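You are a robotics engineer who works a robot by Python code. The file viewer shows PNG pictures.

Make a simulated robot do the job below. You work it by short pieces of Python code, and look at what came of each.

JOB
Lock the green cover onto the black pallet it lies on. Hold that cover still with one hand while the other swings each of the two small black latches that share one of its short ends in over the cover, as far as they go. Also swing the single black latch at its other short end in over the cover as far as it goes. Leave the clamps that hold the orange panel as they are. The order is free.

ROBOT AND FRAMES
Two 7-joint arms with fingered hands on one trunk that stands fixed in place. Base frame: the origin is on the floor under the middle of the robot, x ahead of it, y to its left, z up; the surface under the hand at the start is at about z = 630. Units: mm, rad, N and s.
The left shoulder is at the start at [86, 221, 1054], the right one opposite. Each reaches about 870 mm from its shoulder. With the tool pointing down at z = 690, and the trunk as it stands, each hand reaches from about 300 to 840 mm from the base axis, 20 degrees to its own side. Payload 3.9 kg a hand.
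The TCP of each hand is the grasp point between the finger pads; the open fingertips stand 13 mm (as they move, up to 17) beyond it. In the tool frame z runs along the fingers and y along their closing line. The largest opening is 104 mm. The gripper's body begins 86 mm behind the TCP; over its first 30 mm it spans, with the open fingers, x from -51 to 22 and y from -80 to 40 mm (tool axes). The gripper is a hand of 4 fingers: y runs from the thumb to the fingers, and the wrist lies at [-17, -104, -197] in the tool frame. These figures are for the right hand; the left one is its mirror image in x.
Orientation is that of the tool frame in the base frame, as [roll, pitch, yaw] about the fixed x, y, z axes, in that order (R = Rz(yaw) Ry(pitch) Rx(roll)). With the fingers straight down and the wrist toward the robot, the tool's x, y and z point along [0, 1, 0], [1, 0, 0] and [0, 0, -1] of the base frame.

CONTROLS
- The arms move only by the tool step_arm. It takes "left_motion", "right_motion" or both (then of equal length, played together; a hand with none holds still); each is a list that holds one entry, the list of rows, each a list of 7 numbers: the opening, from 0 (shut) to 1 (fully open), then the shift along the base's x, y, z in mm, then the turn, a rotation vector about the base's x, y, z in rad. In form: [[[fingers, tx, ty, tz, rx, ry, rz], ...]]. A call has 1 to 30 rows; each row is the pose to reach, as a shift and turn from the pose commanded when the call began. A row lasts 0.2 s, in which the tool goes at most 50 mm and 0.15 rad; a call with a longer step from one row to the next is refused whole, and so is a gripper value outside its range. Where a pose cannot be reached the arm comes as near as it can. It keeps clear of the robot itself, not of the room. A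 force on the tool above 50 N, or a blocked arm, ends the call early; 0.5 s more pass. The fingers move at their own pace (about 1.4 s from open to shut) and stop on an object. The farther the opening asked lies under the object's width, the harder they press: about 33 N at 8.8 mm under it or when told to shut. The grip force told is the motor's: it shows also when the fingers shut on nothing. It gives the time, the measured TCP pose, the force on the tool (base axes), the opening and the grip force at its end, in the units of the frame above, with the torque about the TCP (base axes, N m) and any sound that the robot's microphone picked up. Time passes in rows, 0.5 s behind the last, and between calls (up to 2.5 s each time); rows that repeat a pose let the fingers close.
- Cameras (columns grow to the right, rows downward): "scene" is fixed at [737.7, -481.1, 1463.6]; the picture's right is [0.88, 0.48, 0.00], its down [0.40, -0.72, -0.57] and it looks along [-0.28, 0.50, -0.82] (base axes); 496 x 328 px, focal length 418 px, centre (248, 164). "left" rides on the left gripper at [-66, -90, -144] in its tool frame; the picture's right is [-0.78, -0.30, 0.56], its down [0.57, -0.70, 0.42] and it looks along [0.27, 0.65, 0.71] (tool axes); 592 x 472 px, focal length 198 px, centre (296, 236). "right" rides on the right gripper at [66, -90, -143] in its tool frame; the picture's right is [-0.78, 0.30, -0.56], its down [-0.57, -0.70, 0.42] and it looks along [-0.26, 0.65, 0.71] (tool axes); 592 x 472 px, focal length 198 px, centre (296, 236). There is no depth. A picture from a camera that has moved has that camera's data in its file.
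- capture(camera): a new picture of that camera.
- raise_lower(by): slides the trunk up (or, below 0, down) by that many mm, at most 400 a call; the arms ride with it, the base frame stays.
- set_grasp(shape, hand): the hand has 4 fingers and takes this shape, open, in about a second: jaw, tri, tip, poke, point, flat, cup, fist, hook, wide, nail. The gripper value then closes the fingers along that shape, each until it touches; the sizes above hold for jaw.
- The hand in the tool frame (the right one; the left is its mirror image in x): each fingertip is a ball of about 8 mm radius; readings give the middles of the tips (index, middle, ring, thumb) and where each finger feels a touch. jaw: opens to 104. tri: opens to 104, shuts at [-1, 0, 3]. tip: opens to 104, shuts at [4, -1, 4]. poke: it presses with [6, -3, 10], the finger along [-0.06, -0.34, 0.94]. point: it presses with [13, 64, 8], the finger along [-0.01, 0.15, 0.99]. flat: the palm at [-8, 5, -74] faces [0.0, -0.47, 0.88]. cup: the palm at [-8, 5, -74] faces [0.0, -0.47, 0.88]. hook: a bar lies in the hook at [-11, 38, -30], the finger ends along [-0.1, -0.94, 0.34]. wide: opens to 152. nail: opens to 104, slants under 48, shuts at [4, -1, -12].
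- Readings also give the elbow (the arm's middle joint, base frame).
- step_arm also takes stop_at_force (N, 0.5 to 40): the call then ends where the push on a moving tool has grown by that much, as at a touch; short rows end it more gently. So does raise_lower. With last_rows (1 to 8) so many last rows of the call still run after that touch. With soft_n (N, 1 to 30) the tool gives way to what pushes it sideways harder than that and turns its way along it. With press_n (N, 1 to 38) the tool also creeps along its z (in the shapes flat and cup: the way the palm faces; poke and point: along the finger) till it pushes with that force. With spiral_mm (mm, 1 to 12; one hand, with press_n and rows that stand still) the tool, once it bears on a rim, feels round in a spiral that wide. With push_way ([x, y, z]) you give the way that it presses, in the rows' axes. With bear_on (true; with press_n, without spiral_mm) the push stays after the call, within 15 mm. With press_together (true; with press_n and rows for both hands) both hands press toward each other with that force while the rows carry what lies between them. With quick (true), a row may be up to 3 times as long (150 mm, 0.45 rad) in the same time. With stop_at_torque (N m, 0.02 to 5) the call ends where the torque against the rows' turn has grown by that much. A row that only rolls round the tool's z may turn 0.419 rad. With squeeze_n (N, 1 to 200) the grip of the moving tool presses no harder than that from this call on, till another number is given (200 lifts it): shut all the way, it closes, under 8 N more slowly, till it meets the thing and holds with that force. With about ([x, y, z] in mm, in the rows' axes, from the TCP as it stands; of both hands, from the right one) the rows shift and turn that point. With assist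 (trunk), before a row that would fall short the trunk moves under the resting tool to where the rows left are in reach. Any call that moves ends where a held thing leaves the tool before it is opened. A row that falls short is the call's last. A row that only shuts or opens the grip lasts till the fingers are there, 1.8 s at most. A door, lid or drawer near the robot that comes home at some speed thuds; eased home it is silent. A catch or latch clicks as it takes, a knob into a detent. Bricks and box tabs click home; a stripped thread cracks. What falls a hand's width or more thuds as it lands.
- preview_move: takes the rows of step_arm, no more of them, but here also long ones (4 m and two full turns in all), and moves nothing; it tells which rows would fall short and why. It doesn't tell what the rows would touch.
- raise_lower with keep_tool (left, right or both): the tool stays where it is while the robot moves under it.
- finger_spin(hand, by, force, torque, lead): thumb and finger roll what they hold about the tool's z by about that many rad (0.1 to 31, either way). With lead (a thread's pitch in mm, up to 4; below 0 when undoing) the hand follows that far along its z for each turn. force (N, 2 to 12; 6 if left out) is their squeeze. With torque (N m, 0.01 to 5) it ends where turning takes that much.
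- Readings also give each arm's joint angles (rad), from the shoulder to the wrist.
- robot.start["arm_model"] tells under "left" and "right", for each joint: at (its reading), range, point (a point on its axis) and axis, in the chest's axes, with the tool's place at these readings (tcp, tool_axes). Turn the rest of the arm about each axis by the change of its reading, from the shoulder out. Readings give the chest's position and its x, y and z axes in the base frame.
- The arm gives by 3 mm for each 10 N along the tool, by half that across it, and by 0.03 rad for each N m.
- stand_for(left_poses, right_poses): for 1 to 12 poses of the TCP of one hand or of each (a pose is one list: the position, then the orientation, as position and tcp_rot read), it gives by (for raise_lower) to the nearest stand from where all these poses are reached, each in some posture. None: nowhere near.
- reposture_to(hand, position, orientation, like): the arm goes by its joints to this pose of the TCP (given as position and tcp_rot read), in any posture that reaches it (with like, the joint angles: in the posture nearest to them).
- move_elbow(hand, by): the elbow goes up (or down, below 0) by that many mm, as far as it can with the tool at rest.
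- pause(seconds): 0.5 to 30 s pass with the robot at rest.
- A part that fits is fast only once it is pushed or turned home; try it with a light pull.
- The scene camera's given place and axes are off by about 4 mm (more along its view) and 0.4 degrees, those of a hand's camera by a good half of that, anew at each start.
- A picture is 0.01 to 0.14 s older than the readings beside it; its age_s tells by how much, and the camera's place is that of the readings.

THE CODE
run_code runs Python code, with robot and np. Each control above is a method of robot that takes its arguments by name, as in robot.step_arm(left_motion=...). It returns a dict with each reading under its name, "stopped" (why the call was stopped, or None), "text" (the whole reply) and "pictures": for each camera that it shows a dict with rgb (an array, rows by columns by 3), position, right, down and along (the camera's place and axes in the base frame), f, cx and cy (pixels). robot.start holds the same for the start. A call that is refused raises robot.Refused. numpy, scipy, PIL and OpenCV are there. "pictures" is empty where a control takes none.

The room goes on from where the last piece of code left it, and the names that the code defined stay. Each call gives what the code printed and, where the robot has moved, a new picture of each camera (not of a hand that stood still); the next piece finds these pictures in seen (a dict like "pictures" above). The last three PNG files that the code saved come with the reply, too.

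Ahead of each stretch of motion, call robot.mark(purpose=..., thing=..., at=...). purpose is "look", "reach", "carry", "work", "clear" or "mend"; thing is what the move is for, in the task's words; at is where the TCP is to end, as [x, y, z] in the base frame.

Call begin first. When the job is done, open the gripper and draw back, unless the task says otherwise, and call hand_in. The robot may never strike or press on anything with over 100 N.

Request:
begin()

```text
The code runs in /workdir/runs/start0.
time_s: 0.0
left_position: [591.5, 108.2, 898.9]
left_tcp_rot: [3.141, 0.0, 1.571]
left_wrist_force: [-0.1, -0.1, 0.2]
left_ft_torque: [-0.02, 0.0, 0.0]
left_grip_width: 103.6
left_grip_force: 0.0
left_shape: jaw
left_fingertips: [[-11.5, 58.9, 2.7], [11.3, 60.2, 4.3], [34.6, 60.1, -0.5], [0.2, -60.0, 2.9]]
left_joint angles: [0.878, 0.806, -0.698, 2.053, 0.7, -1.66, 1.061]
left_elbow: [304.1, 383.2, 948.7]
right_position: [523.5, -305.7, 993.9]
right_tcp_rot: [-3.141, 0.001, 1.57]
right_wrist_force: [0.2, 0.1, 0.0]
right_ft_torque: [-0.03, -0.02, 0.01]
right_grip_width: 103.6
right_grip_force: 0.0
right_shape: jaw
right_fingertips: [[12.1, 59.2, 2.8], [-11.8, 60.0, 4.1], [-35.6, 58.7, 0.1], [0.3, -60.1, 0.7]]
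right_joint angles: [0.449, 1.56, -0.061, 2.244, 1.346, -1.4, 0.819]
right_elbow: [145.4, -504.7, 1064.7]
trunk travel left (down, up): [-500.0, 440.0]
chest position: [-0.4, -0.1, 1046.7]
chest axes: [[1.0, -0.0002, -0.0002], [0.0002, 1.0, 0.0001], [0.0002, -0.0001, 1.0]]
at 0 s; pictures: scene, right, left
```

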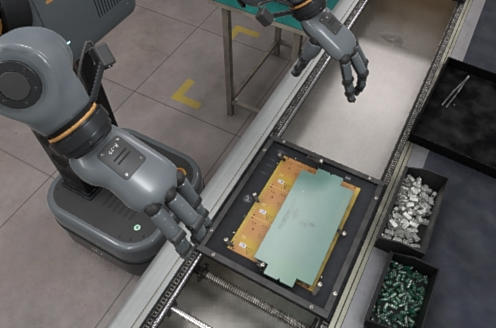

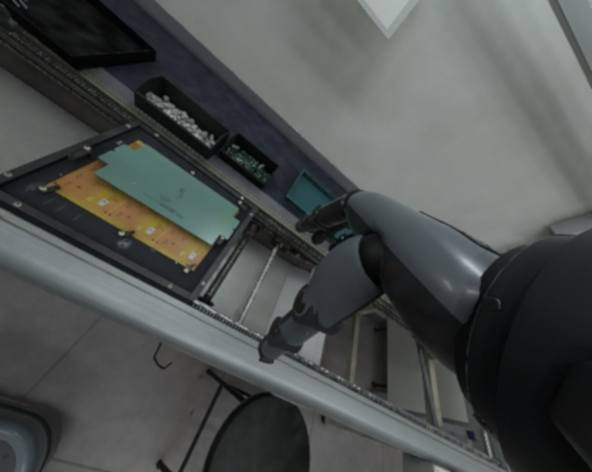

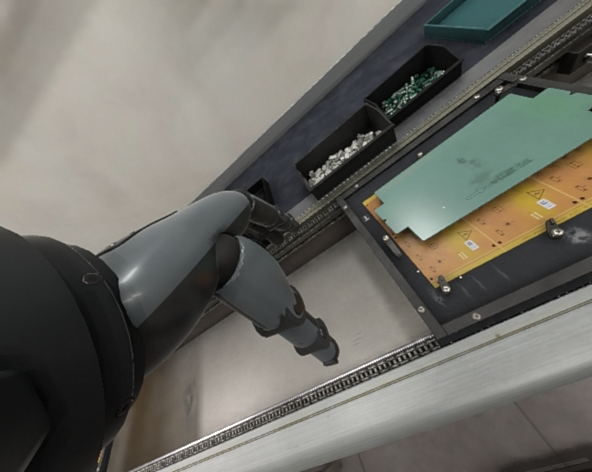

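```python
from PIL import Image
import cv2
S=robot.start
print(S.keys())
for k,p in S['pictures'].items():
    print(k,{a:(np.round(b,4) if a!='rgb' else b.shape) for a,b in p.items()})
print(S['arm_model'])
def crop(p,box,s,name):
    im=Image.fromarray(np.asarray(p['rgb']).astype(np.uint8)).crop(box)
    im=im.resize((im.width*s,im.height*s),Image.BICUBIC); im.save(name)
P0=S['pictures']
crop(P0['scene'],(190,130,400,328),5,'a.png')
crop(P0['left'],(330,50,592,350),4,'b.png')
crop(P0['right'],(0,110,270,310),4,'c.png')
```

```text
dict_keys(['stopped', 'text', 'time_s', 'left_position', 'left_tcp_rot', 'left_wrist_force', 'left_ft_torque', 'left_grip_width', 'left_grip_force', 'left_shape', 'left_fingertips', 'left_joint angles', 'left_elbow', 'right_position', 'right_tcp_rot', 'right_wrist_force', 'right_ft_torque', 'right_grip_width', 'right_grip_force', 'right_shape', 'right_fingertips', 'right_joint angles', 'right_elbow', 'trunk travel left (down, up)', 'chest position', 'chest axes', 'pictures', 'arm_model'])
scene {'position': array([ 737.7, -481.1, 1463.6]), 'right': array([0.8763, 0.4818, 0.    ]), 'down': array([ 0.3955, -0.7191, -0.5713]), 'along': array([-0.2753,  0.5006, -0.8207]), 'f': np.float64(418.1), 'cx': np.float64(248.0), 'cy': np.float64(164.0), 'age_s': np.float64(0.097), 'rgb': (328, 496, 3)}
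right {'position': array([ 433.1, -239.1, 1136.5]), 'right': array([ 0.2963, -0.7754,  0.5577]), 'down': array([-0.7015, -0.5729, -0.4239]), 'along': array([ 0.6483, -0.2656, -0.7136]), 'f': np.float64(198.4), 'cx': np.float64(296.0), 'cy': np.float64(236.0), 'age_s': np.float64(0.028), 'rgb': (472, 592, 3)}
left {'position': array([ 502.4,   40.3, 1042.7]), 'right': array([-0.2971, -0.7751, -0.5576]), 'down': array([-0.702 ,  0.5731, -0.4227]), 'along': array([ 0.6472,  0.2659, -0.7144]), 'f': np.float64(198.4), 'cx': np.float64(296.0), 'cy': np.float64(236.0), 'age_s': np.float64(0.043), 'rgb': (472, 592, 3)}
{'left': {'at': [0.87755, 0.80634, -0.69883, 2.05233, 0.69953, -1.66016, 1.06168], 'range': [[-1.15192, 2.96706], [-0.40143, 2.56563], [-2.56563, 2.56563], [0.03491, 2.51327], [-2.86234, 2.86234], [-2.00713, 2.00713], [-3.00197, 3.00197]], 'point': [[69.8, 153.6, 0.1], [85.6, 220.9, 7.2], [144.0, 275.4, -26.7], [301.9, 383.2, -99.6], [366.2, 296.0, -67.5], [486.7, 124.5, 49.1], [519.8, 124.5, 5.2]], 'axis': [[0.0, -0.9554, -0.2955], [0.639, -0.2272, 0.7349], [-0.6727, -0.6285, 0.3905], [-0.1254, -0.4234, -0.8972], [-0.3347, 0.8694, -0.3635], [-0.6973, -0.4879, -0.5251], [-0.6015, -0.0002, 0.7989]], 'slides': [False, False, False, False, False, False, False], 'tcp': [591.1, 107.7, -147.5], 'tool_axes': [[-0.0006, 1.0, -0.0002], [1.0, 0.0006, -0.0004], [-0.0004, -0.0002, -1.0]]}, 'right': {'at': [0.44838, 1.5598, -0.06039, 2.24519, 1.34635, -1.39993, 0.81943], 'range': [[-1.15192, 2.96706], [-0.40143, 2.56563], [-2.56563, 2.56563], [0.03491, 2.51327], [-2.86234, 2.86234], [-2.00713, 2.00713], [-3.00197, 3.00197]], 'point': [[69.8, -153.5, 0.1], [78.7, -222.4, 2.0], [90.2, -308.3, 3.6], [144.6, -505.1, 17.9], [234.6, -447.1, 54.3], [418.7, -322.1, 143.7], [451.8, -322.1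, 99.8]], 'axis': [[0.0, -0.9553, 0.2956], [-0.9011, -0.1281, -0.4143], [0.1327, -0.991, 0.0179], [-0.3577, -0.031, 0.9333], [0.6391, 0.7206, 0.2689], [0.5841, -0.6822, 0.4398], [0.6017, 0.0004, -0.7987]], 'slides': [False, False, False, False, False, False, False], 'tcp': [523.1, -305.2, -52.8], 'tool_axes': [[-0.0007, 1.0, -0.0001], [1.0, 0.0007, -0.0001], [-0.0001, -0.0001, -1.0]]}}
at 0 s; pictures: a.png, b.png, c.png
```

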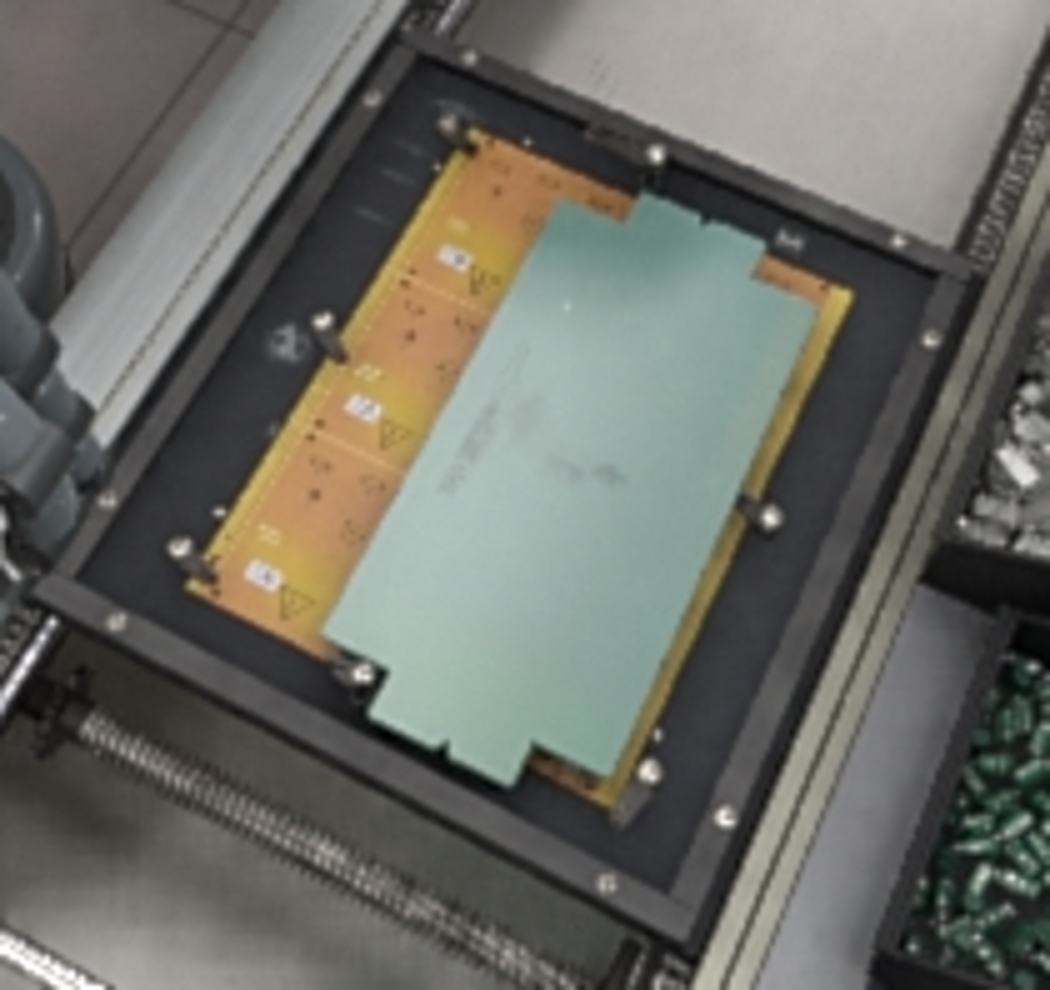

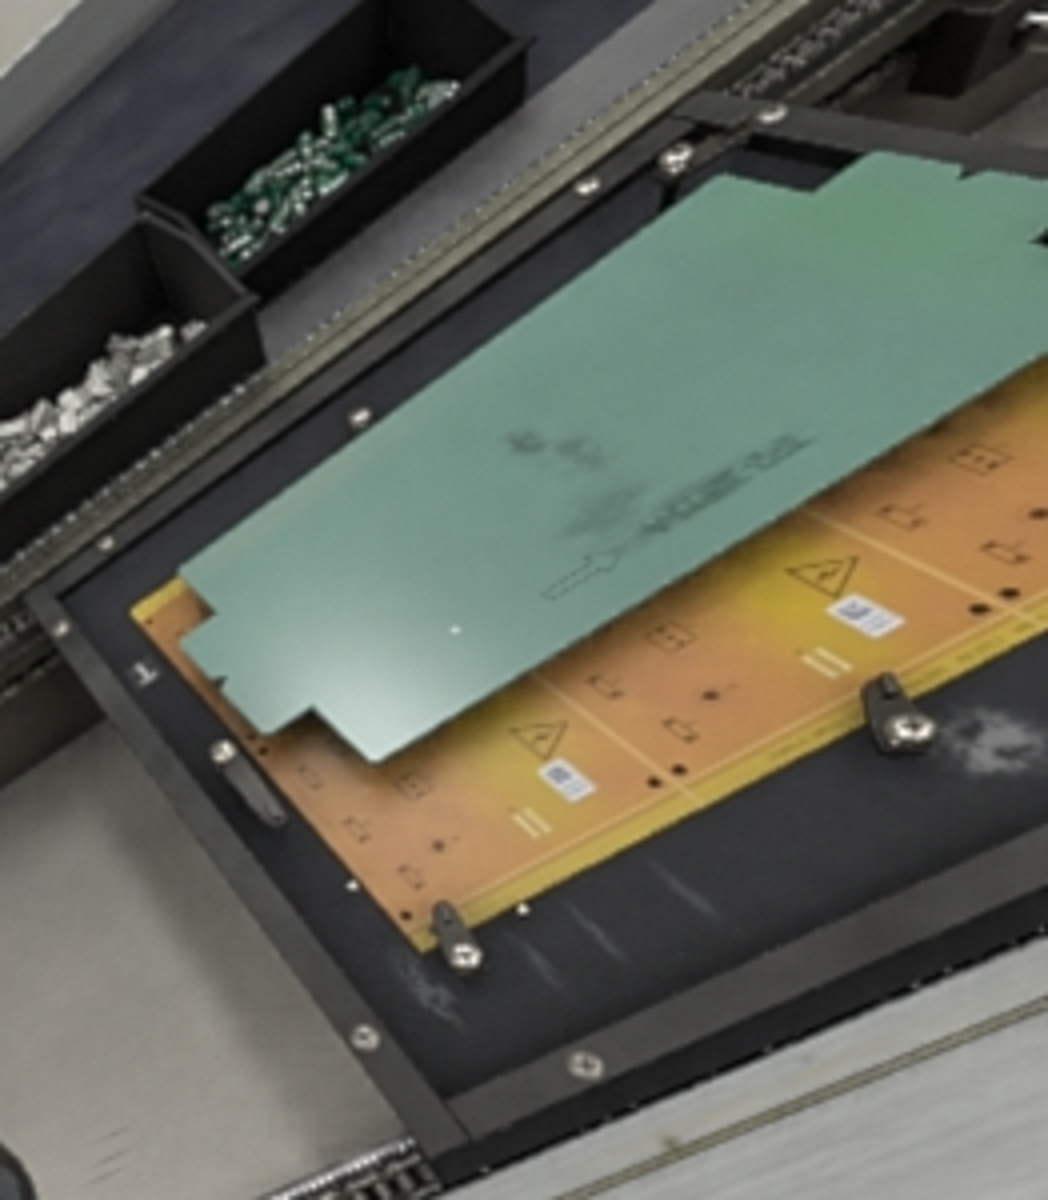

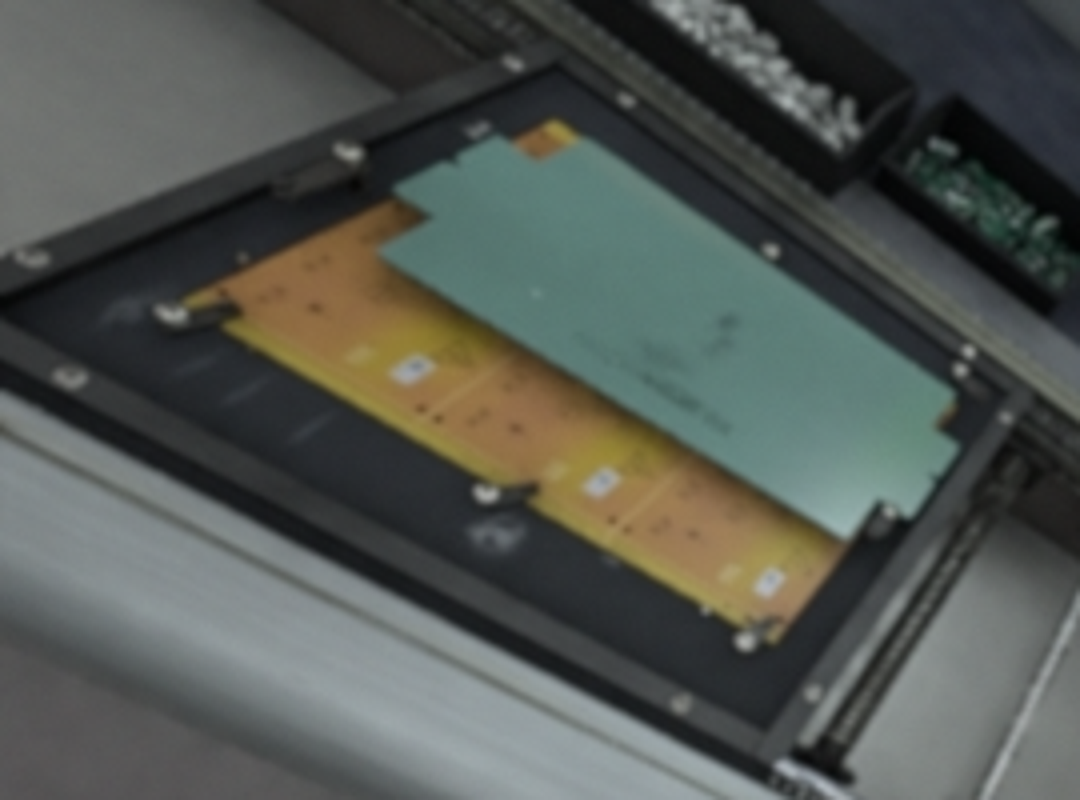

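```python
def ray(p,u,v):
    d=np.array(p['along'])+np.array(p['right'])*(u-p['cx'])/p['f']+np.array(p['down'])*(v-p['cy'])/p['f']
    return np.array(p['position'],float),d/np.linalg.norm(d)
def proj(p,X):
    d=np.array(X,float)-np.array(p['position']); z=d@np.array(p['along'])
    return np.array([p['cx']+p['f']*(d@np.array(p['right']))/z,p['cy']+p['f']*(d@np.array(p['down']))/z])
def tri(obs):
    A=np.zeros((3,3));b=np.zeros(3)
    for p,u,v in obs:
        o,d=ray(p,u,v);M=np.eye(3)-np.outer(d,d);A+=M;b+=M@o
    X=np.linalg.solve(A,b)
    return X,[np.round(proj(p,X)-[u,v],1) for p,u,v in obs]
def onz(p,u,v,z):
    o,d=ray(p,u,v);return o+d*(z-o[2])/d[2]
sc=lambda u,v:(P0['scene'],190+u/5,130+v/5)
lf=lambda u,v:(P0['left'],330+u/4,50+v/4)
rt=lambda u,v:(P0['right'],u/4,110+v/4)
F={'single':[sc(656,154),lf(222,750),rt(349,152)],
'A':[sc(361,674),rt(889,512)],
'B':[sc(650,771),lf(677,157),rt(968,352)],
'cl1':[sc(450,125),lf(463,955),rt(170,315)],
'cl2':[sc(323,321),lf(911,729),rt(486,493)],
'cl3':[sc(180,548),rt(746,639)],
'cl4':[sc(769,516),lf(360,416),rt(771,250)],
'cov_nl':[sc(560,201),lf(372,763),rt(379,254)],
'cov_fl':[sc(817,308),lf(180,572),rt(585,136)],
'cov_nr':[sc(322,636),rt(846,541)],
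'cov_fr':[sc(612,779),lf(725,174),rt(957,400)],
'tab_nl':[sc(643,191),lf(262,737),rt(391,190)],
'tab_fl':[sc(768,241),lf(181,642),rt(499,135)],
'tab_nr':[sc(367,714),rt(908,519)],
'tab_fr':[sc(513,789),lf(872,152),rt(960,445)],
'fs1':[sc(470,57),lf(365,1037),rt(32,258)],
'fs2':[sc(372,97),lf(585,1064),rt(70,378)],
'fs3':[sc(899,240),lf(62,628),rt(513,63)],
'fs4':[sc(930,339),lf(106,543),rt(627,99)],
'fs5':[sc(726,816),lf(587,186),rt(961,370)],
'fs6':[sc(607,883),lf(770,114),rt(1005,417)],
'or_nl':[sc(474,128),lf(422,952)],
'or_fl':[sc(853,293),lf(130,610),rt(560,120)],
'single_tip':[sc(588,130),lf(279,820),rt(275,188)],
'B_tip':[sc(620,822),lf(752,122)],
}
for k,o in F.items():
    X,e=tri(o);print(k,np.round(X,1),e)
```

```text
single [636.7  16.  782.5] [array([ 2.4, -0.9]), array([ 2.9, -0.2]), array([-0.9,  1. ])]
A [ 632.6 -235.3  786.1] [array([ 1.4, -1.1]), array([0.7, 1.4])]
B [ 734.8 -216.9  786.6] [array([ 3.8, -1.4]), array([ 1.2, -4.7]), array([-1.5,  3.7])]
cl1 [553.4   0.9 764.7] [array([ 2.2, -0.8]), array([3.1, 0.3]), array([-0.4,  1.6])]
cl2 [ 552.9 -109.1  766.2] [array([ 2.3, -0.3]), array([ 3.8, -0.6]), array([-0.9,  1.8])]
cl3 [ 552.5 -220.4  774.1] [array([ 1.5, -1.1]), array([0.9, 1.7])]
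cl4 [ 734.2 -103.5  768. ] [array([ 2.5, -0.8]), array([ 2.1, -1.1]), array([-0.8,  1.2])]
cov_nl [611.  -16.8 772.1] [array([ 2.4, -0.6]), array([ 3.1, -0.4]), array([-1.2,  1.2])]
cov_fl [717.9 -15.4 775. ] [array([ 2.3, -1.2]), array([ 1.7, -1. ]), array([-0.7,  1.6])]
cov_nr [ 612.8 -227.2  777.4] [array([ 1.1, -0.9]), array([0.6, 1.1])]
cov_fr [ 722.5 -224.4  772.7] [array([1.5, 0.2]), array([ 2.2, -1.4]), array([-0.8,  0.4])]
tab_nl [637.9   2.7 773.3] [array([ 2.2, -0.7]), array([ 2.7, -0.3]), array([-1.1,  0.9])]
tab_fl [689.7   2.4 775.5] [array([ 1.7, -0.7]), array([ 1.4, -0.9]), array([-1.1,  1.1])]
tab_nr [ 639.7 -244.2  778.2] [array([ 1.3, -1.1]), array([0.7, 1.3])]
tab_fr [ 695.9 -241.8  773.2] [array([ 2.5, -0.5]), array([ 2.5, -2. ]), array([-0.6,  1.5])]
fs1 [546.1  35.  767.4] [array([ 2.2, -0.7]), array([3.2, 0.1]), array([-1.4,  1.5])]
fs2 [519.6  -3.3 766. ] [array([ 2.3, -0.4]), array([3.8, 0.4]), array([-1.5,  1.7])]
fs3 [734.6  33.6 769.2] [array([ 2. , -1.2]), array([ 1.7, -0.6]), array([-0.7,  1. ])]
fs4 [760.6  -3.5 768.1] [array([ 2.2, -1.1]), array([ 1.7, -0.7]), array([-0.7,  1. ])]
fs5 [ 759.6 -214.5  761.6] [array([0.6, 0.4]), array([3.3, 1.8]), array([ 0.6, -1.9])]
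fs6 [ 735.9 -253.   767.8] [array([ 2.6, -0.7]), array([ 2.6, -1.4]), array([-0.3,  1.1])]
or_nl [559.8   8.4 755.5] [array([ 1.4, -0.1]), array([2.9, 1.3])]
or_fl [727.7   6.3 761.5] [array([ 2.2, -0.9]), array([ 1.8, -1.1]), array([-1.4,  1.1])]
single_tip [607.6  16.1 779.5] [array([ 2.4, -1. ]), array([ 3. , -0.3]), array([-1. ,  1.5])]
B_tip [ 729.6 -237.9  776.5] [array([ 0.9, -0.1]), array([ 1.5, -0.1])]
at 0 s; pictures: none, as the robot has not moved
```

```python
from scipy.optimize import least_squares
from scipy.spatial.transform import Rotation as Rot
def adj(p,d):
    q=dict(p);R=Rot.from_rotvec(d[3:6]).as_matrix()
    q['position']=np.array(p['position'])+d[:3]
    for k in('right','down','along'):q[k]=R@np.array(p[k])
    return q
names=['scene','left','right']
F['B']=[sc(650,771),lf(677,157),rt(968,352)]
keys=[k for k in F if k not in('fs5','B','or_nl','B_tip','single_tip')]
def cam_of(p):
    for i,n in enumerate(names):
        if p is P0[n]:return i
X0=np.array([tri(F[k])[0] for k in keys])
def res(x):
    cams=[adj(P0[n],x[6*i:6*i+6]) for i,n in enumerate(names)]
    X=x[18:].reshape(-1,3);r=[]
    for k,Xk in zip(keys,X):
        for p,u,v in F[k]: r+=list((proj(cams[cam_of(p)],Xk)-[u,v])/0.4)
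    for i in range(3):
        s=(4,0.007) if i==0 else (2.2,0.004)
        r+=list(x[6*i:6*i+3]/s[0])+list(x[6*i+3:6*i+6]/s[1])
    return np.array(r)
o=least_squares(res,np.r_[np.zeros(18),X0.ravel()],loss='soft_l1')
print(np.round(o.x[:18].reshape(3,6),4),np.std(o.fun))
C0={n:adj(P0[n],o.x[6*i:6*i+6]) for i,n in enumerate(names)}
for k in F:
    X,e=tri([(C0[names[cam_of(p)]],u,v) for p,u,v in F[k]]);print(k,np.round(X,1),e)
def topdown(p,x0,x1,y0,y1,z,s=6,gamma=0.6,grid=10):
    # image up = +x, left = +y
    xs=x1-(np.arange(int((x1-x0)*s))+.5)/s; ys=y1-(np.arange(int((y1-y0)*s))+.5)/s
    XX,YY=np.meshgrid(xs,ys,indexing='ij')
    d=np.stack([XX,YY,np.full_like(XX,z)],-1)-np.array(p['position'])
    w=d@np.array(p['along']);u=p['cx']+p['f']*(d@np.array(p['right']))/w-.5;v=p['cy']+p['f']*(d@np.array(p['down']))/w-.5
    im=cv2.remap(np.asarray(p['rgb']).astype(np.uint8),u.astype(np.float32),v.astype(np.float32),cv2.INTER_CUBIC)
    im=(255*(im/255.)**gamma).astype(np.uint8).copy()
    if grid:
        for x in range(int(np.ceil(x0/grid))*grid,int(x1)+1,grid):
            r=int((x1-x)*s);cv2.line(im,(0,r),(12,r),(255,0,0),1);cv2.putText(im,str(x),(14,r+4),0,0.4,(255,0,0),1)
        for y in range(int(np.ceil(y0/grid))*grid,int(y1)+1,grid):
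            c=int((y1-y)*s);cv2.line(im,(c,0),(c,12),(255,0,0),1);cv2.putText(im,str(y),(c-14,24),0,0.4,(255,0,0),1)
    return im
Image.fromarray(np.hstack([topdown(C0[n],590,770,-270,-190,780,s=6) for n in names])).save('a.png')
Image.fromarray(np.hstack([topdown(C0[n],570,720,-30,50,780,s=6) for n in names])).save('b.png')
```

```text
[[ 1.5641e+00  4.4220e-01  1.4024e+00  3.2000e-03 -3.8000e-03 -3.7000e-03]
 [-2.2570e-01 -7.1780e-01  3.1950e-01 -1.3000e-03 -9.0000e-04  1.8000e-03]
 [-2.1720e-01  5.6730e-01 -7.5780e-01  6.0000e-04  2.2000e-03 -1.2000e-03]] 0.5383412338918281
single [639.1  17.8 781. ] [array([ 0.2, -0. ]), array([0.4, 0.3]), array([ 0.2, -0.1])]
A [ 635.6 -232.3  780.6] [array([ 0.1, -0.1]), array([0.1, 0.1])]
B [ 736.8 -215.9  786. ] [array([ 1.3, -0.9]), array([-1.3, -3. ]), array([-1. ,  2.5])]
cl1 [555.2   2.4 764.3] [array([-0.2, -0.2]), array([-0.2,  0.2]), array([0.8, 0.1])]
cl2 [ 554.4 -107.8  766.7] [array([-0.1, -0. ]), array([-0.3, -0.1]), array([-0.1,  0.1])]
cl3 [ 554.6 -217.   768.3] [array([ 0.2, -0.1]), array([0.1, 0.2])]
cl4 [ 736.7 -102.4  767. ] [array([ 0.2, -0. ]), array([ 0.1, -0.1]), array([-0.1,  0.1])]
cov_nl [613.  -15.3 771.2] [array([0.1, 0.1]), array([0.3, 0. ]), array([-0.2, -0.1])]
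cov_fl [720.8 -13.7 773.4] [array([ 0.1, -0.3]), array([-0.2, -0.2]), array([0.1, 0.5])]
cov_nr [ 615.6 -224.   771.8] [array([-0.2,  0.1]), array([-0.1, -0.2])]
cov_fr [ 724.3 -223.5  772.3] [array([-0.9,  0.6]), array([-0.3,  0.2]), array([-0.2, -0.7])]
tab_nl [640.2   4.4 772. ] [array([-0. ,  0.1]), array([0.2, 0.2]), array([-0.1, -0.3])]
tab_fl [692.5   4.2 773.8] [array([-0.4,  0.2]), array([-0.7, -0.3]), array([-0.2,  0. ])]
tab_nr [ 642.7 -241.3  772.7] [array([ 0., -0.]), array([0., 0.])]
tab_fr [ 697.5 -240.7  772.9] [array([ 0.1, -0.1]), array([-0.4, -0.2]), array([-0. ,  0.3])]
fs1 [547.9  36.7 766.6] [array([-0.1,  0. ]), array([-0.1, -0.1]), array([-0.,  0.])]
fs2 [521.2  -2.  766.2] [array([-0. ,  0.1]), array([0.1, 0. ]), array([-0.2, -0.1])]
fs3 [738.1  35.8 766.9] [array([-0. , -0.1]), array([-0. ,  0.1]), array([0.2, 0.1])]
fs4 [764.   -1.6 766.2] [array([ 0.1, -0. ]), array([0.1, 0.1]), array([ 0.1, -0. ])]
fs5 [ 761.7 -213.6  761.1] [array([-1.9,  0.9]), array([1.2, 3.2]), array([ 1.2, -3. ])]
fs6 [ 737.7 -252.1  767.4] [array([ 0.2, -0.2]), array([0.2, 0.3]), array([0.3, 0. ])]
or_nl [562.8   9.5 757.9] [array([-0.4,  0. ]), array([-0.8, -0.3])]
or_fl [730.9   8.2 759.5] [array([0.2, 0.1]), array([ 0. , -0.4]), array([-0.5,  0.1])]
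single_tip [609.8  17.9 778.3] [array([ 0.2, -0.2]), array([0.2, 0. ]), array([0.1, 0.2])]
B_tip [ 732.2 -236.7  778.2] [array([-0.9,  0.1]), array([-1.4,  0.1])]
at 0 s; pictures: a.png, b.png
```

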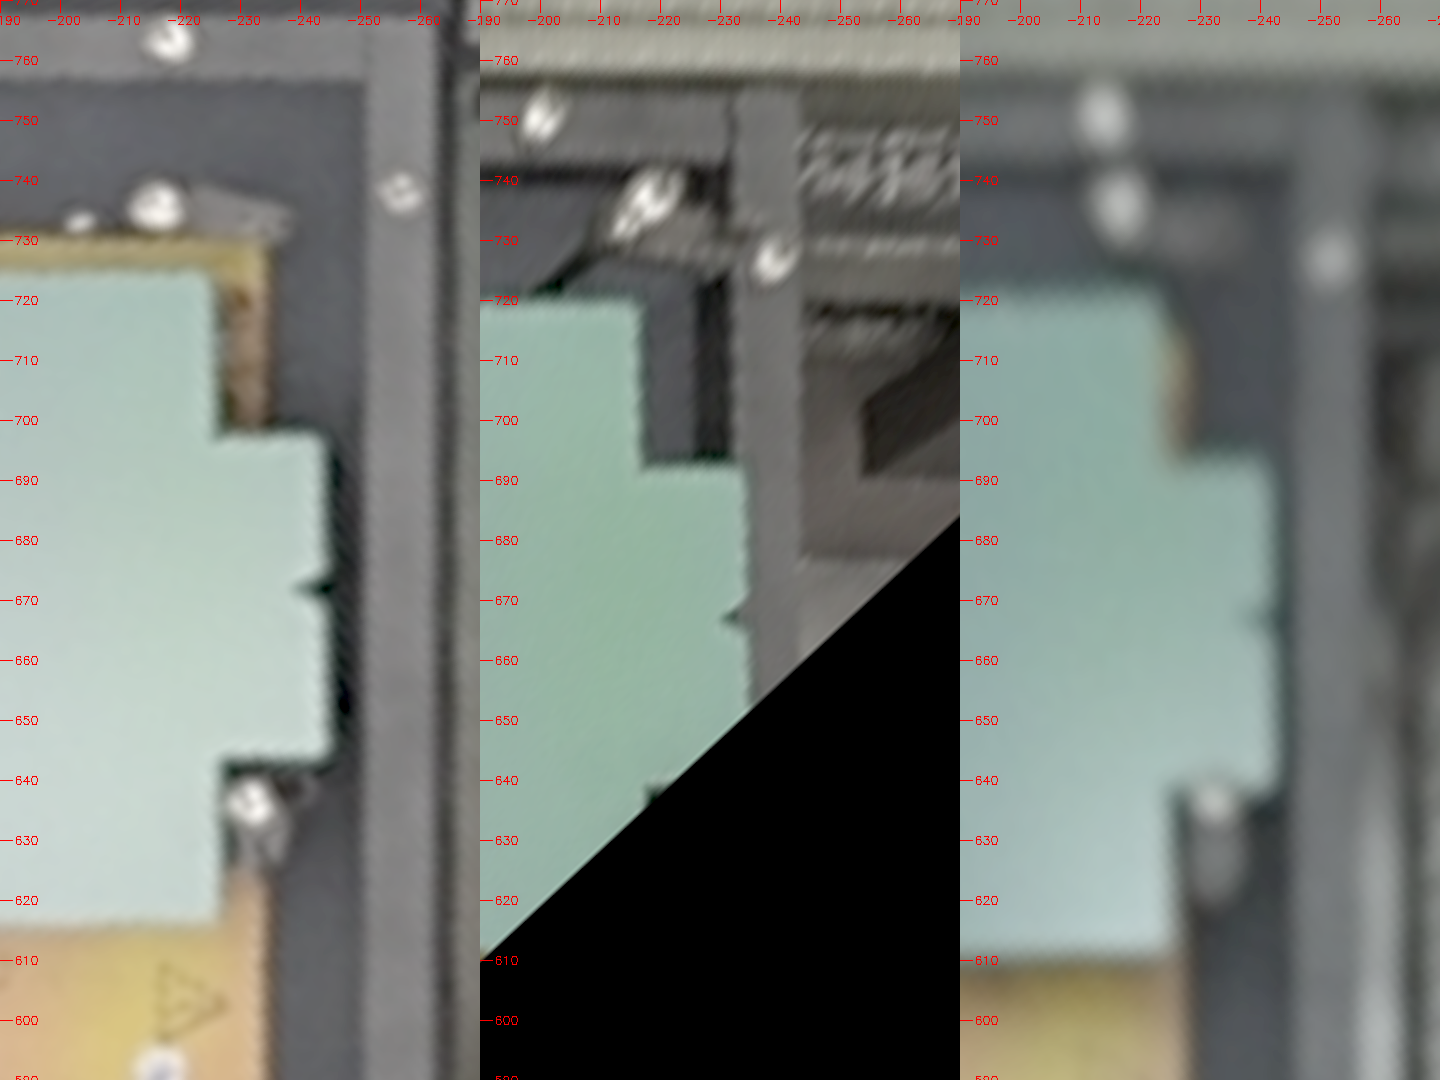

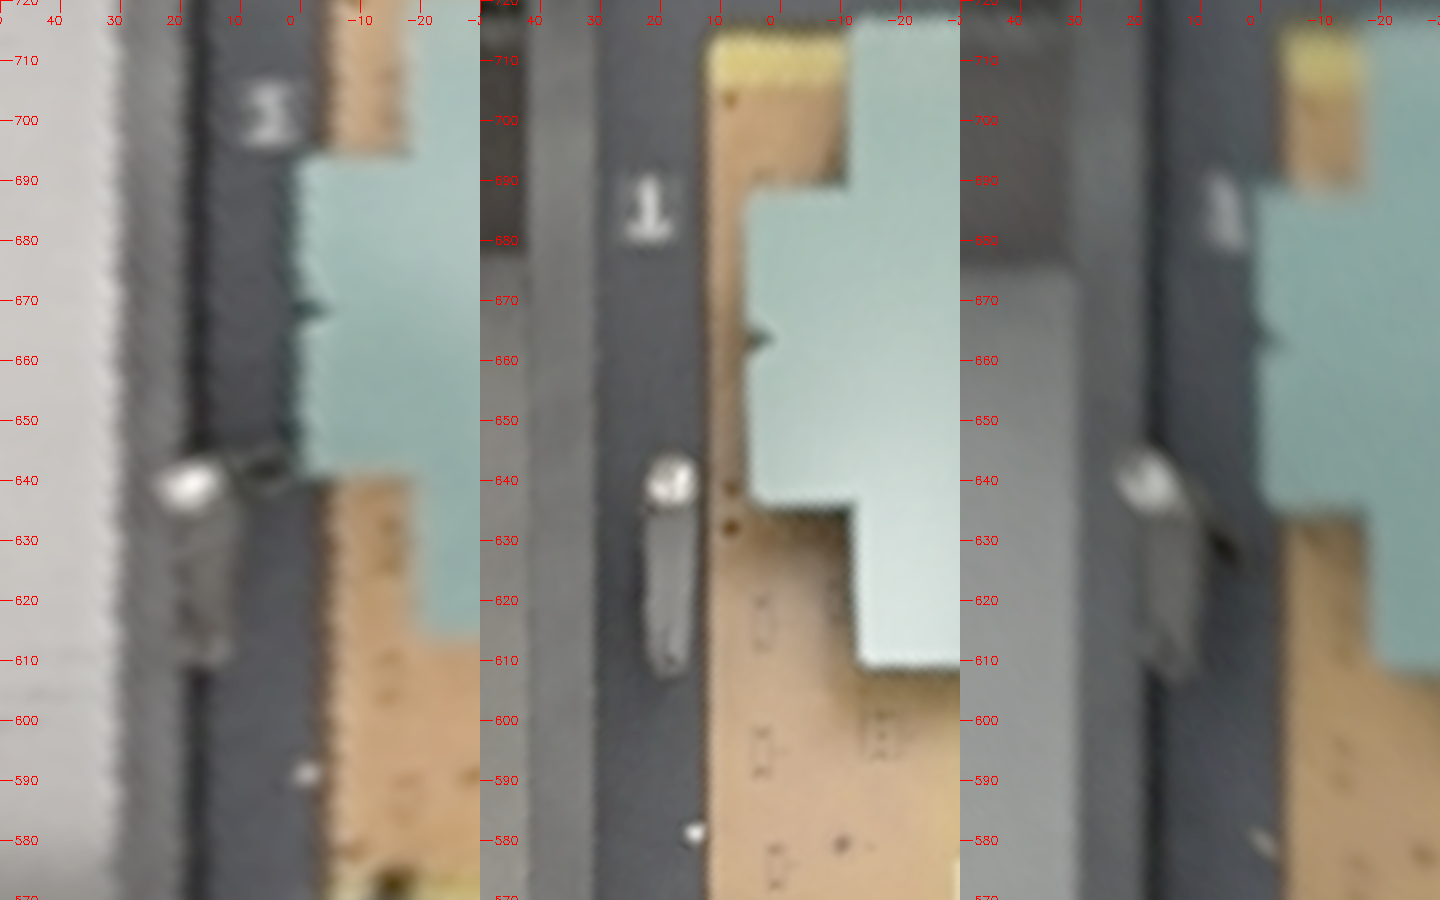

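```python
def Rof(rpy): return Rot.from_euler('xyz',rpy)
def Rdown(yawdeg): return Rot.from_euler('z',np.radians(yawdeg))*Rot.from_matrix(np.array([[0,1,0],[1,0,0],[0,0,-1.]]).T)
st=dict(robot.start)
def upd(r):
    for k,v in r.items():
        if k not in('pictures',): st[k]=v
    return r
def pose(h): return np.array(st[h+'_position'],float),Rof(st[h+'_tcp_rot'])
def tipw(h,i=0):
    p,R=pose(h);return p+R.apply(st[h+'_fingertips'][i])
robot.mark(purpose='reach',thing='green cover and small black latches',at=[668,-100,783])
r=upd(robot.set_grasp(shape='poke',hand='left'));
r=upd(robot.set_grasp(shape='poke',hand='right'));print(r['text'])
print(st['left_fingertips'],st['right_fingertips'])
L=[[668,-100,783,*Rdown(-30).as_euler('xyz')],[605,30,784,*Rdown(-30).as_euler('xyz')]]
Rr=[[620,-248,784,*Rdown(30).as_euler('xyz')],[748,-235,784,*Rdown(30).as_euler('xyz')]]
def row(h,p,R,g=1.0):
    p0,R0=pose(h);return [g,*(np.array(p)-p0),*(R*R0.inv()).as_rotvec()]
print(robot.preview_move(left_motion=[[row('left',[668,-100,830],Rdown(-30)),row('left',[668,-100,783],Rdown(-30)),row('left',[668,-100,783],Rdown(-30)),row('left',[668,-100,783],Rdown(-30))]],
  right_motion=[[row('right',[620,-248,850],Rdown(30)),row('right',[620,-215,784],Rdown(30)),row('right',[750,-235,784],Rdown(30)),row('right',[715,-222,784],Rdown(30))]])['text'])
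```

```text
time_s: 3.2
left_position: [591.4, 108.3, 899.0]
left_tcp_rot: [3.141, 0.0, 1.571]
left_wrist_force: [-0.3, 0.0, -0.4]
left_ft_torque: [0.02, -0.02, -0.01]
left_grip_width: 0.0
left_grip_force: 0.1
left_shape: poke
left_fingertips: [[-7.2, 0.9, 2.9], [11.2, -2.7, -44.9], [30.3, -6.8, -53.8], [-6.7, -2.5, -40.2]]
left_joint angles: [0.878, 0.806, -0.698, 2.053, 0.7, -1.66, 1.061]
left_elbow: [303.5, 383.1, 949.4]
right_position: [523.4, -305.6, 993.9]
right_tcp_rot: [-3.141, 0.001, 1.57]
right_wrist_force: [-0.9, 0.6, 0.0]
right_ft_torque: [0.02, 0.03, -0.01]
right_grip_width: 0.0
right_grip_force: 0.1
right_shape: poke
right_fingertips: [[5.9, -2.8, 1.4], [-10.8, -3.1, -40.3], [-29.8, -6.8, -50.6], [18.4, 2.3, -33.9]]
right_joint angles: [0.447, 1.56, -0.059, 2.246, 1.346, -1.4, 0.819]
right_elbow: [145.4, -504.7, 1064.7]
trunk travel left (down, up): [-500.0, 440.0]
chest position: [-0.5, -0.1, 1046.7]
chest axes: [[1.0, 0.0, -0.0001], [0.0, 1.0, 0.0001], [0.0001, -0.0001, 1.0]]
[[-7.2, 0.9, 2.9], [11.2, -2.7, -44.9], [30.3, -6.8, -53.8], [-6.7, -2.5, -40.2]] [[5.9, -2.8, 1.4], [-10.8, -3.1, -40.3], [-29.8, -6.8, -50.6], [18.4, 2.3, -33.9]]
every row is in reach
left fingertips at the last pose, as now bent (base frame): [[665.0, -107.0, 781.0], [671.0, -90.0, 829.0], [677.0, -71.0, 838.0], [662.0, -105.0, 824.0]]
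right fingertips at the last pose, as now bent (base frame): [[709.0, -218.0, 782.0], [718.0, -233.0, 825.0], [724.0, -251.0, 835.0], [708.0, -205.0, 818.0]]
at 3 s; pictures: scene, right, left
```

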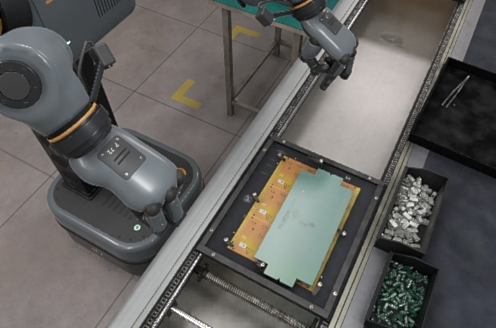

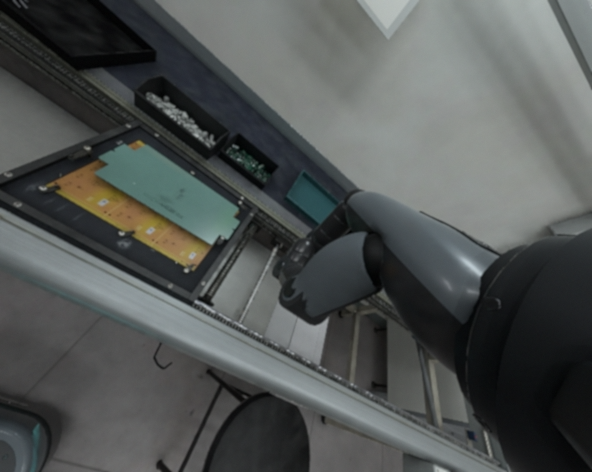

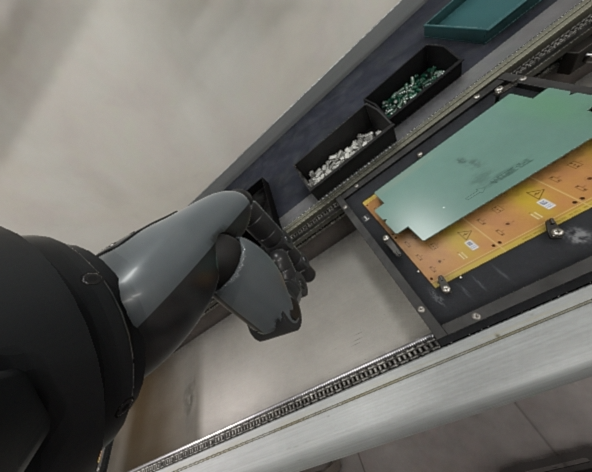

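```python
def path(h,p,R,n,g=1.0,lift=0):
    p0,R0=pose(h);rv=(R*R0.inv()).as_rotvec();rows=[]
    for i in range(1,n+1):
        t=i/n;s=t*t*(3-2*t)
        d=(np.array(p)-p0)*s+np.array([0,0,lift*np.sin(np.pi*s)])
        rows.append([g,*map(float,d),*map(float,rv*s)])
    return rows
def tcp_for(h,tip,R): return np.array(tip,float)-R.apply(st[h+'_fingertips'][0])
RL,RR=Rdown(-30),Rdown(30)
pl=tcp_for('left',[668,-105,810],RL);pr=tcp_for('right',[622,-249,820],RR)
robot.mark(purpose='reach',thing='green cover (left hand) and near small black latch (right hand)',at=[float(x) for x in pl])
r=upd(robot.step_arm(left_motion=[path('left',pl,RL,10)],right_motion=[path('right',pr,RR,10)]));print(r['text'])
print(tipw('left'),tipw('right'))
```

```text
time_s: 5.7
left_position: [671.0, -99.3, 813.0]
left_tcp_rot: [-3.14, -0.005, 1.049]
left_wrist_force: [-0.8, 0.0, -0.7]
left_ft_torque: [-0.02, -0.01, -0.01]
left_grip_width: 0.0
left_grip_force: 0.1
left_shape: poke
left_fingertips: [[-7.2, 0.9, 2.9], [11.2, -2.7, -44.9], [30.3, -6.8, -53.8], [-6.7, -2.5, -40.2]]
left_joint angles: [1.152, 0.312, -0.986, 1.323, 0.754, -1.162, 0.628]
left_elbow: [359.2, 230.5, 956.5]
right_position: [628.1, -252.0, 821.8]
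right_tcp_rot: [3.14, -0.002, 2.097]
right_wrist_force: [-0.4, 0.5, 0.5]
right_ft_torque: [0.01, -0.03, 0.0]
right_grip_width: 0.0
right_grip_force: 0.1
right_shape: poke
right_fingertips: [[6.8, -0.2, 2.8], [-11.2, -3.4, -44.9], [-30.1, -7.6, -54.4], [6.5, -4.0, -39.9]]
right_joint angles: [0.634, 1.117, -0.55, 1.841, 1.187, -1.094, 0.164]
right_elbow: [227.6, -460.7, 966.9]
left joints allow a turn about the tool's z of: [1.047, -1.396]
right joints allow a turn about the tool's z of: [1.396, -1.92]
trunk travel left (down, up): [-500.0, 440.0]
chest position: [0.7, -0.0, 1049.3]
chest axes: [[1.0, 0.0, -0.0001], [0.0, 1.0, 0.0001], [0.0001, -0.0001, 1.0]]
[ 668.19474819 -105.9754987   810.06260671] [ 624.51277765 -246.21328361  819.01329061]
at 6 s; pictures: scene, right, left
```

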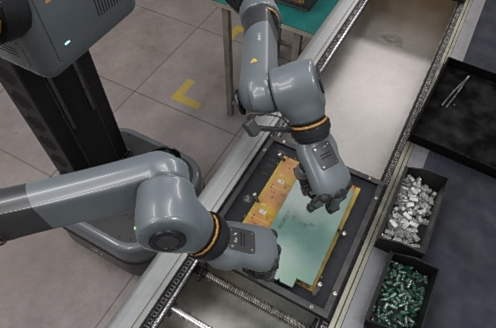

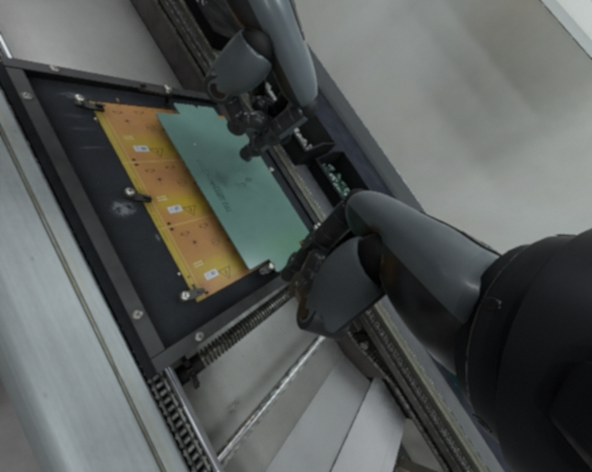

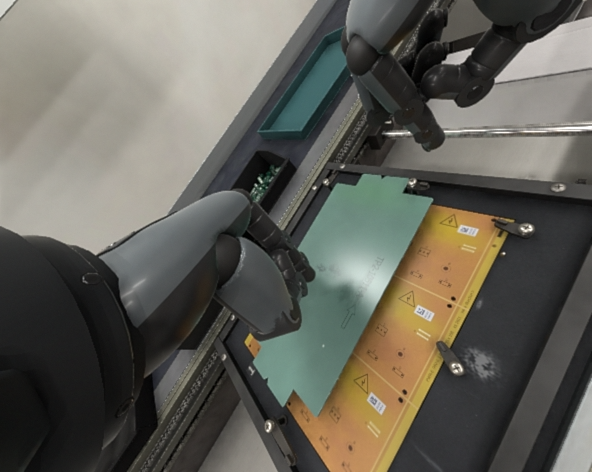

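```python
P1=dict(seen)
def cropg(p,box,s,g=0.6):
    im=Image.fromarray(np.asarray(p['rgb']).astype(np.uint8)).crop(box)
    im=np.array(im.resize((im.width*s,im.height*s),Image.BICUBIC))
    return (255*(im/255.)**g).astype(np.uint8)
Image.fromarray(cropg(P1['left'],(305,130,455,220),9)).save('a.png')
Image.fromarray(cropg(P1['right'],(170,210,330,350),8)).save('b.png')
Image.fromarray(np.hstack([topdown(P1[n],590,770,-270,-190,778,s=6) for n in names])).save('c.png')
```

```text
at 6 s; pictures: a.png, b.png, c.png
```

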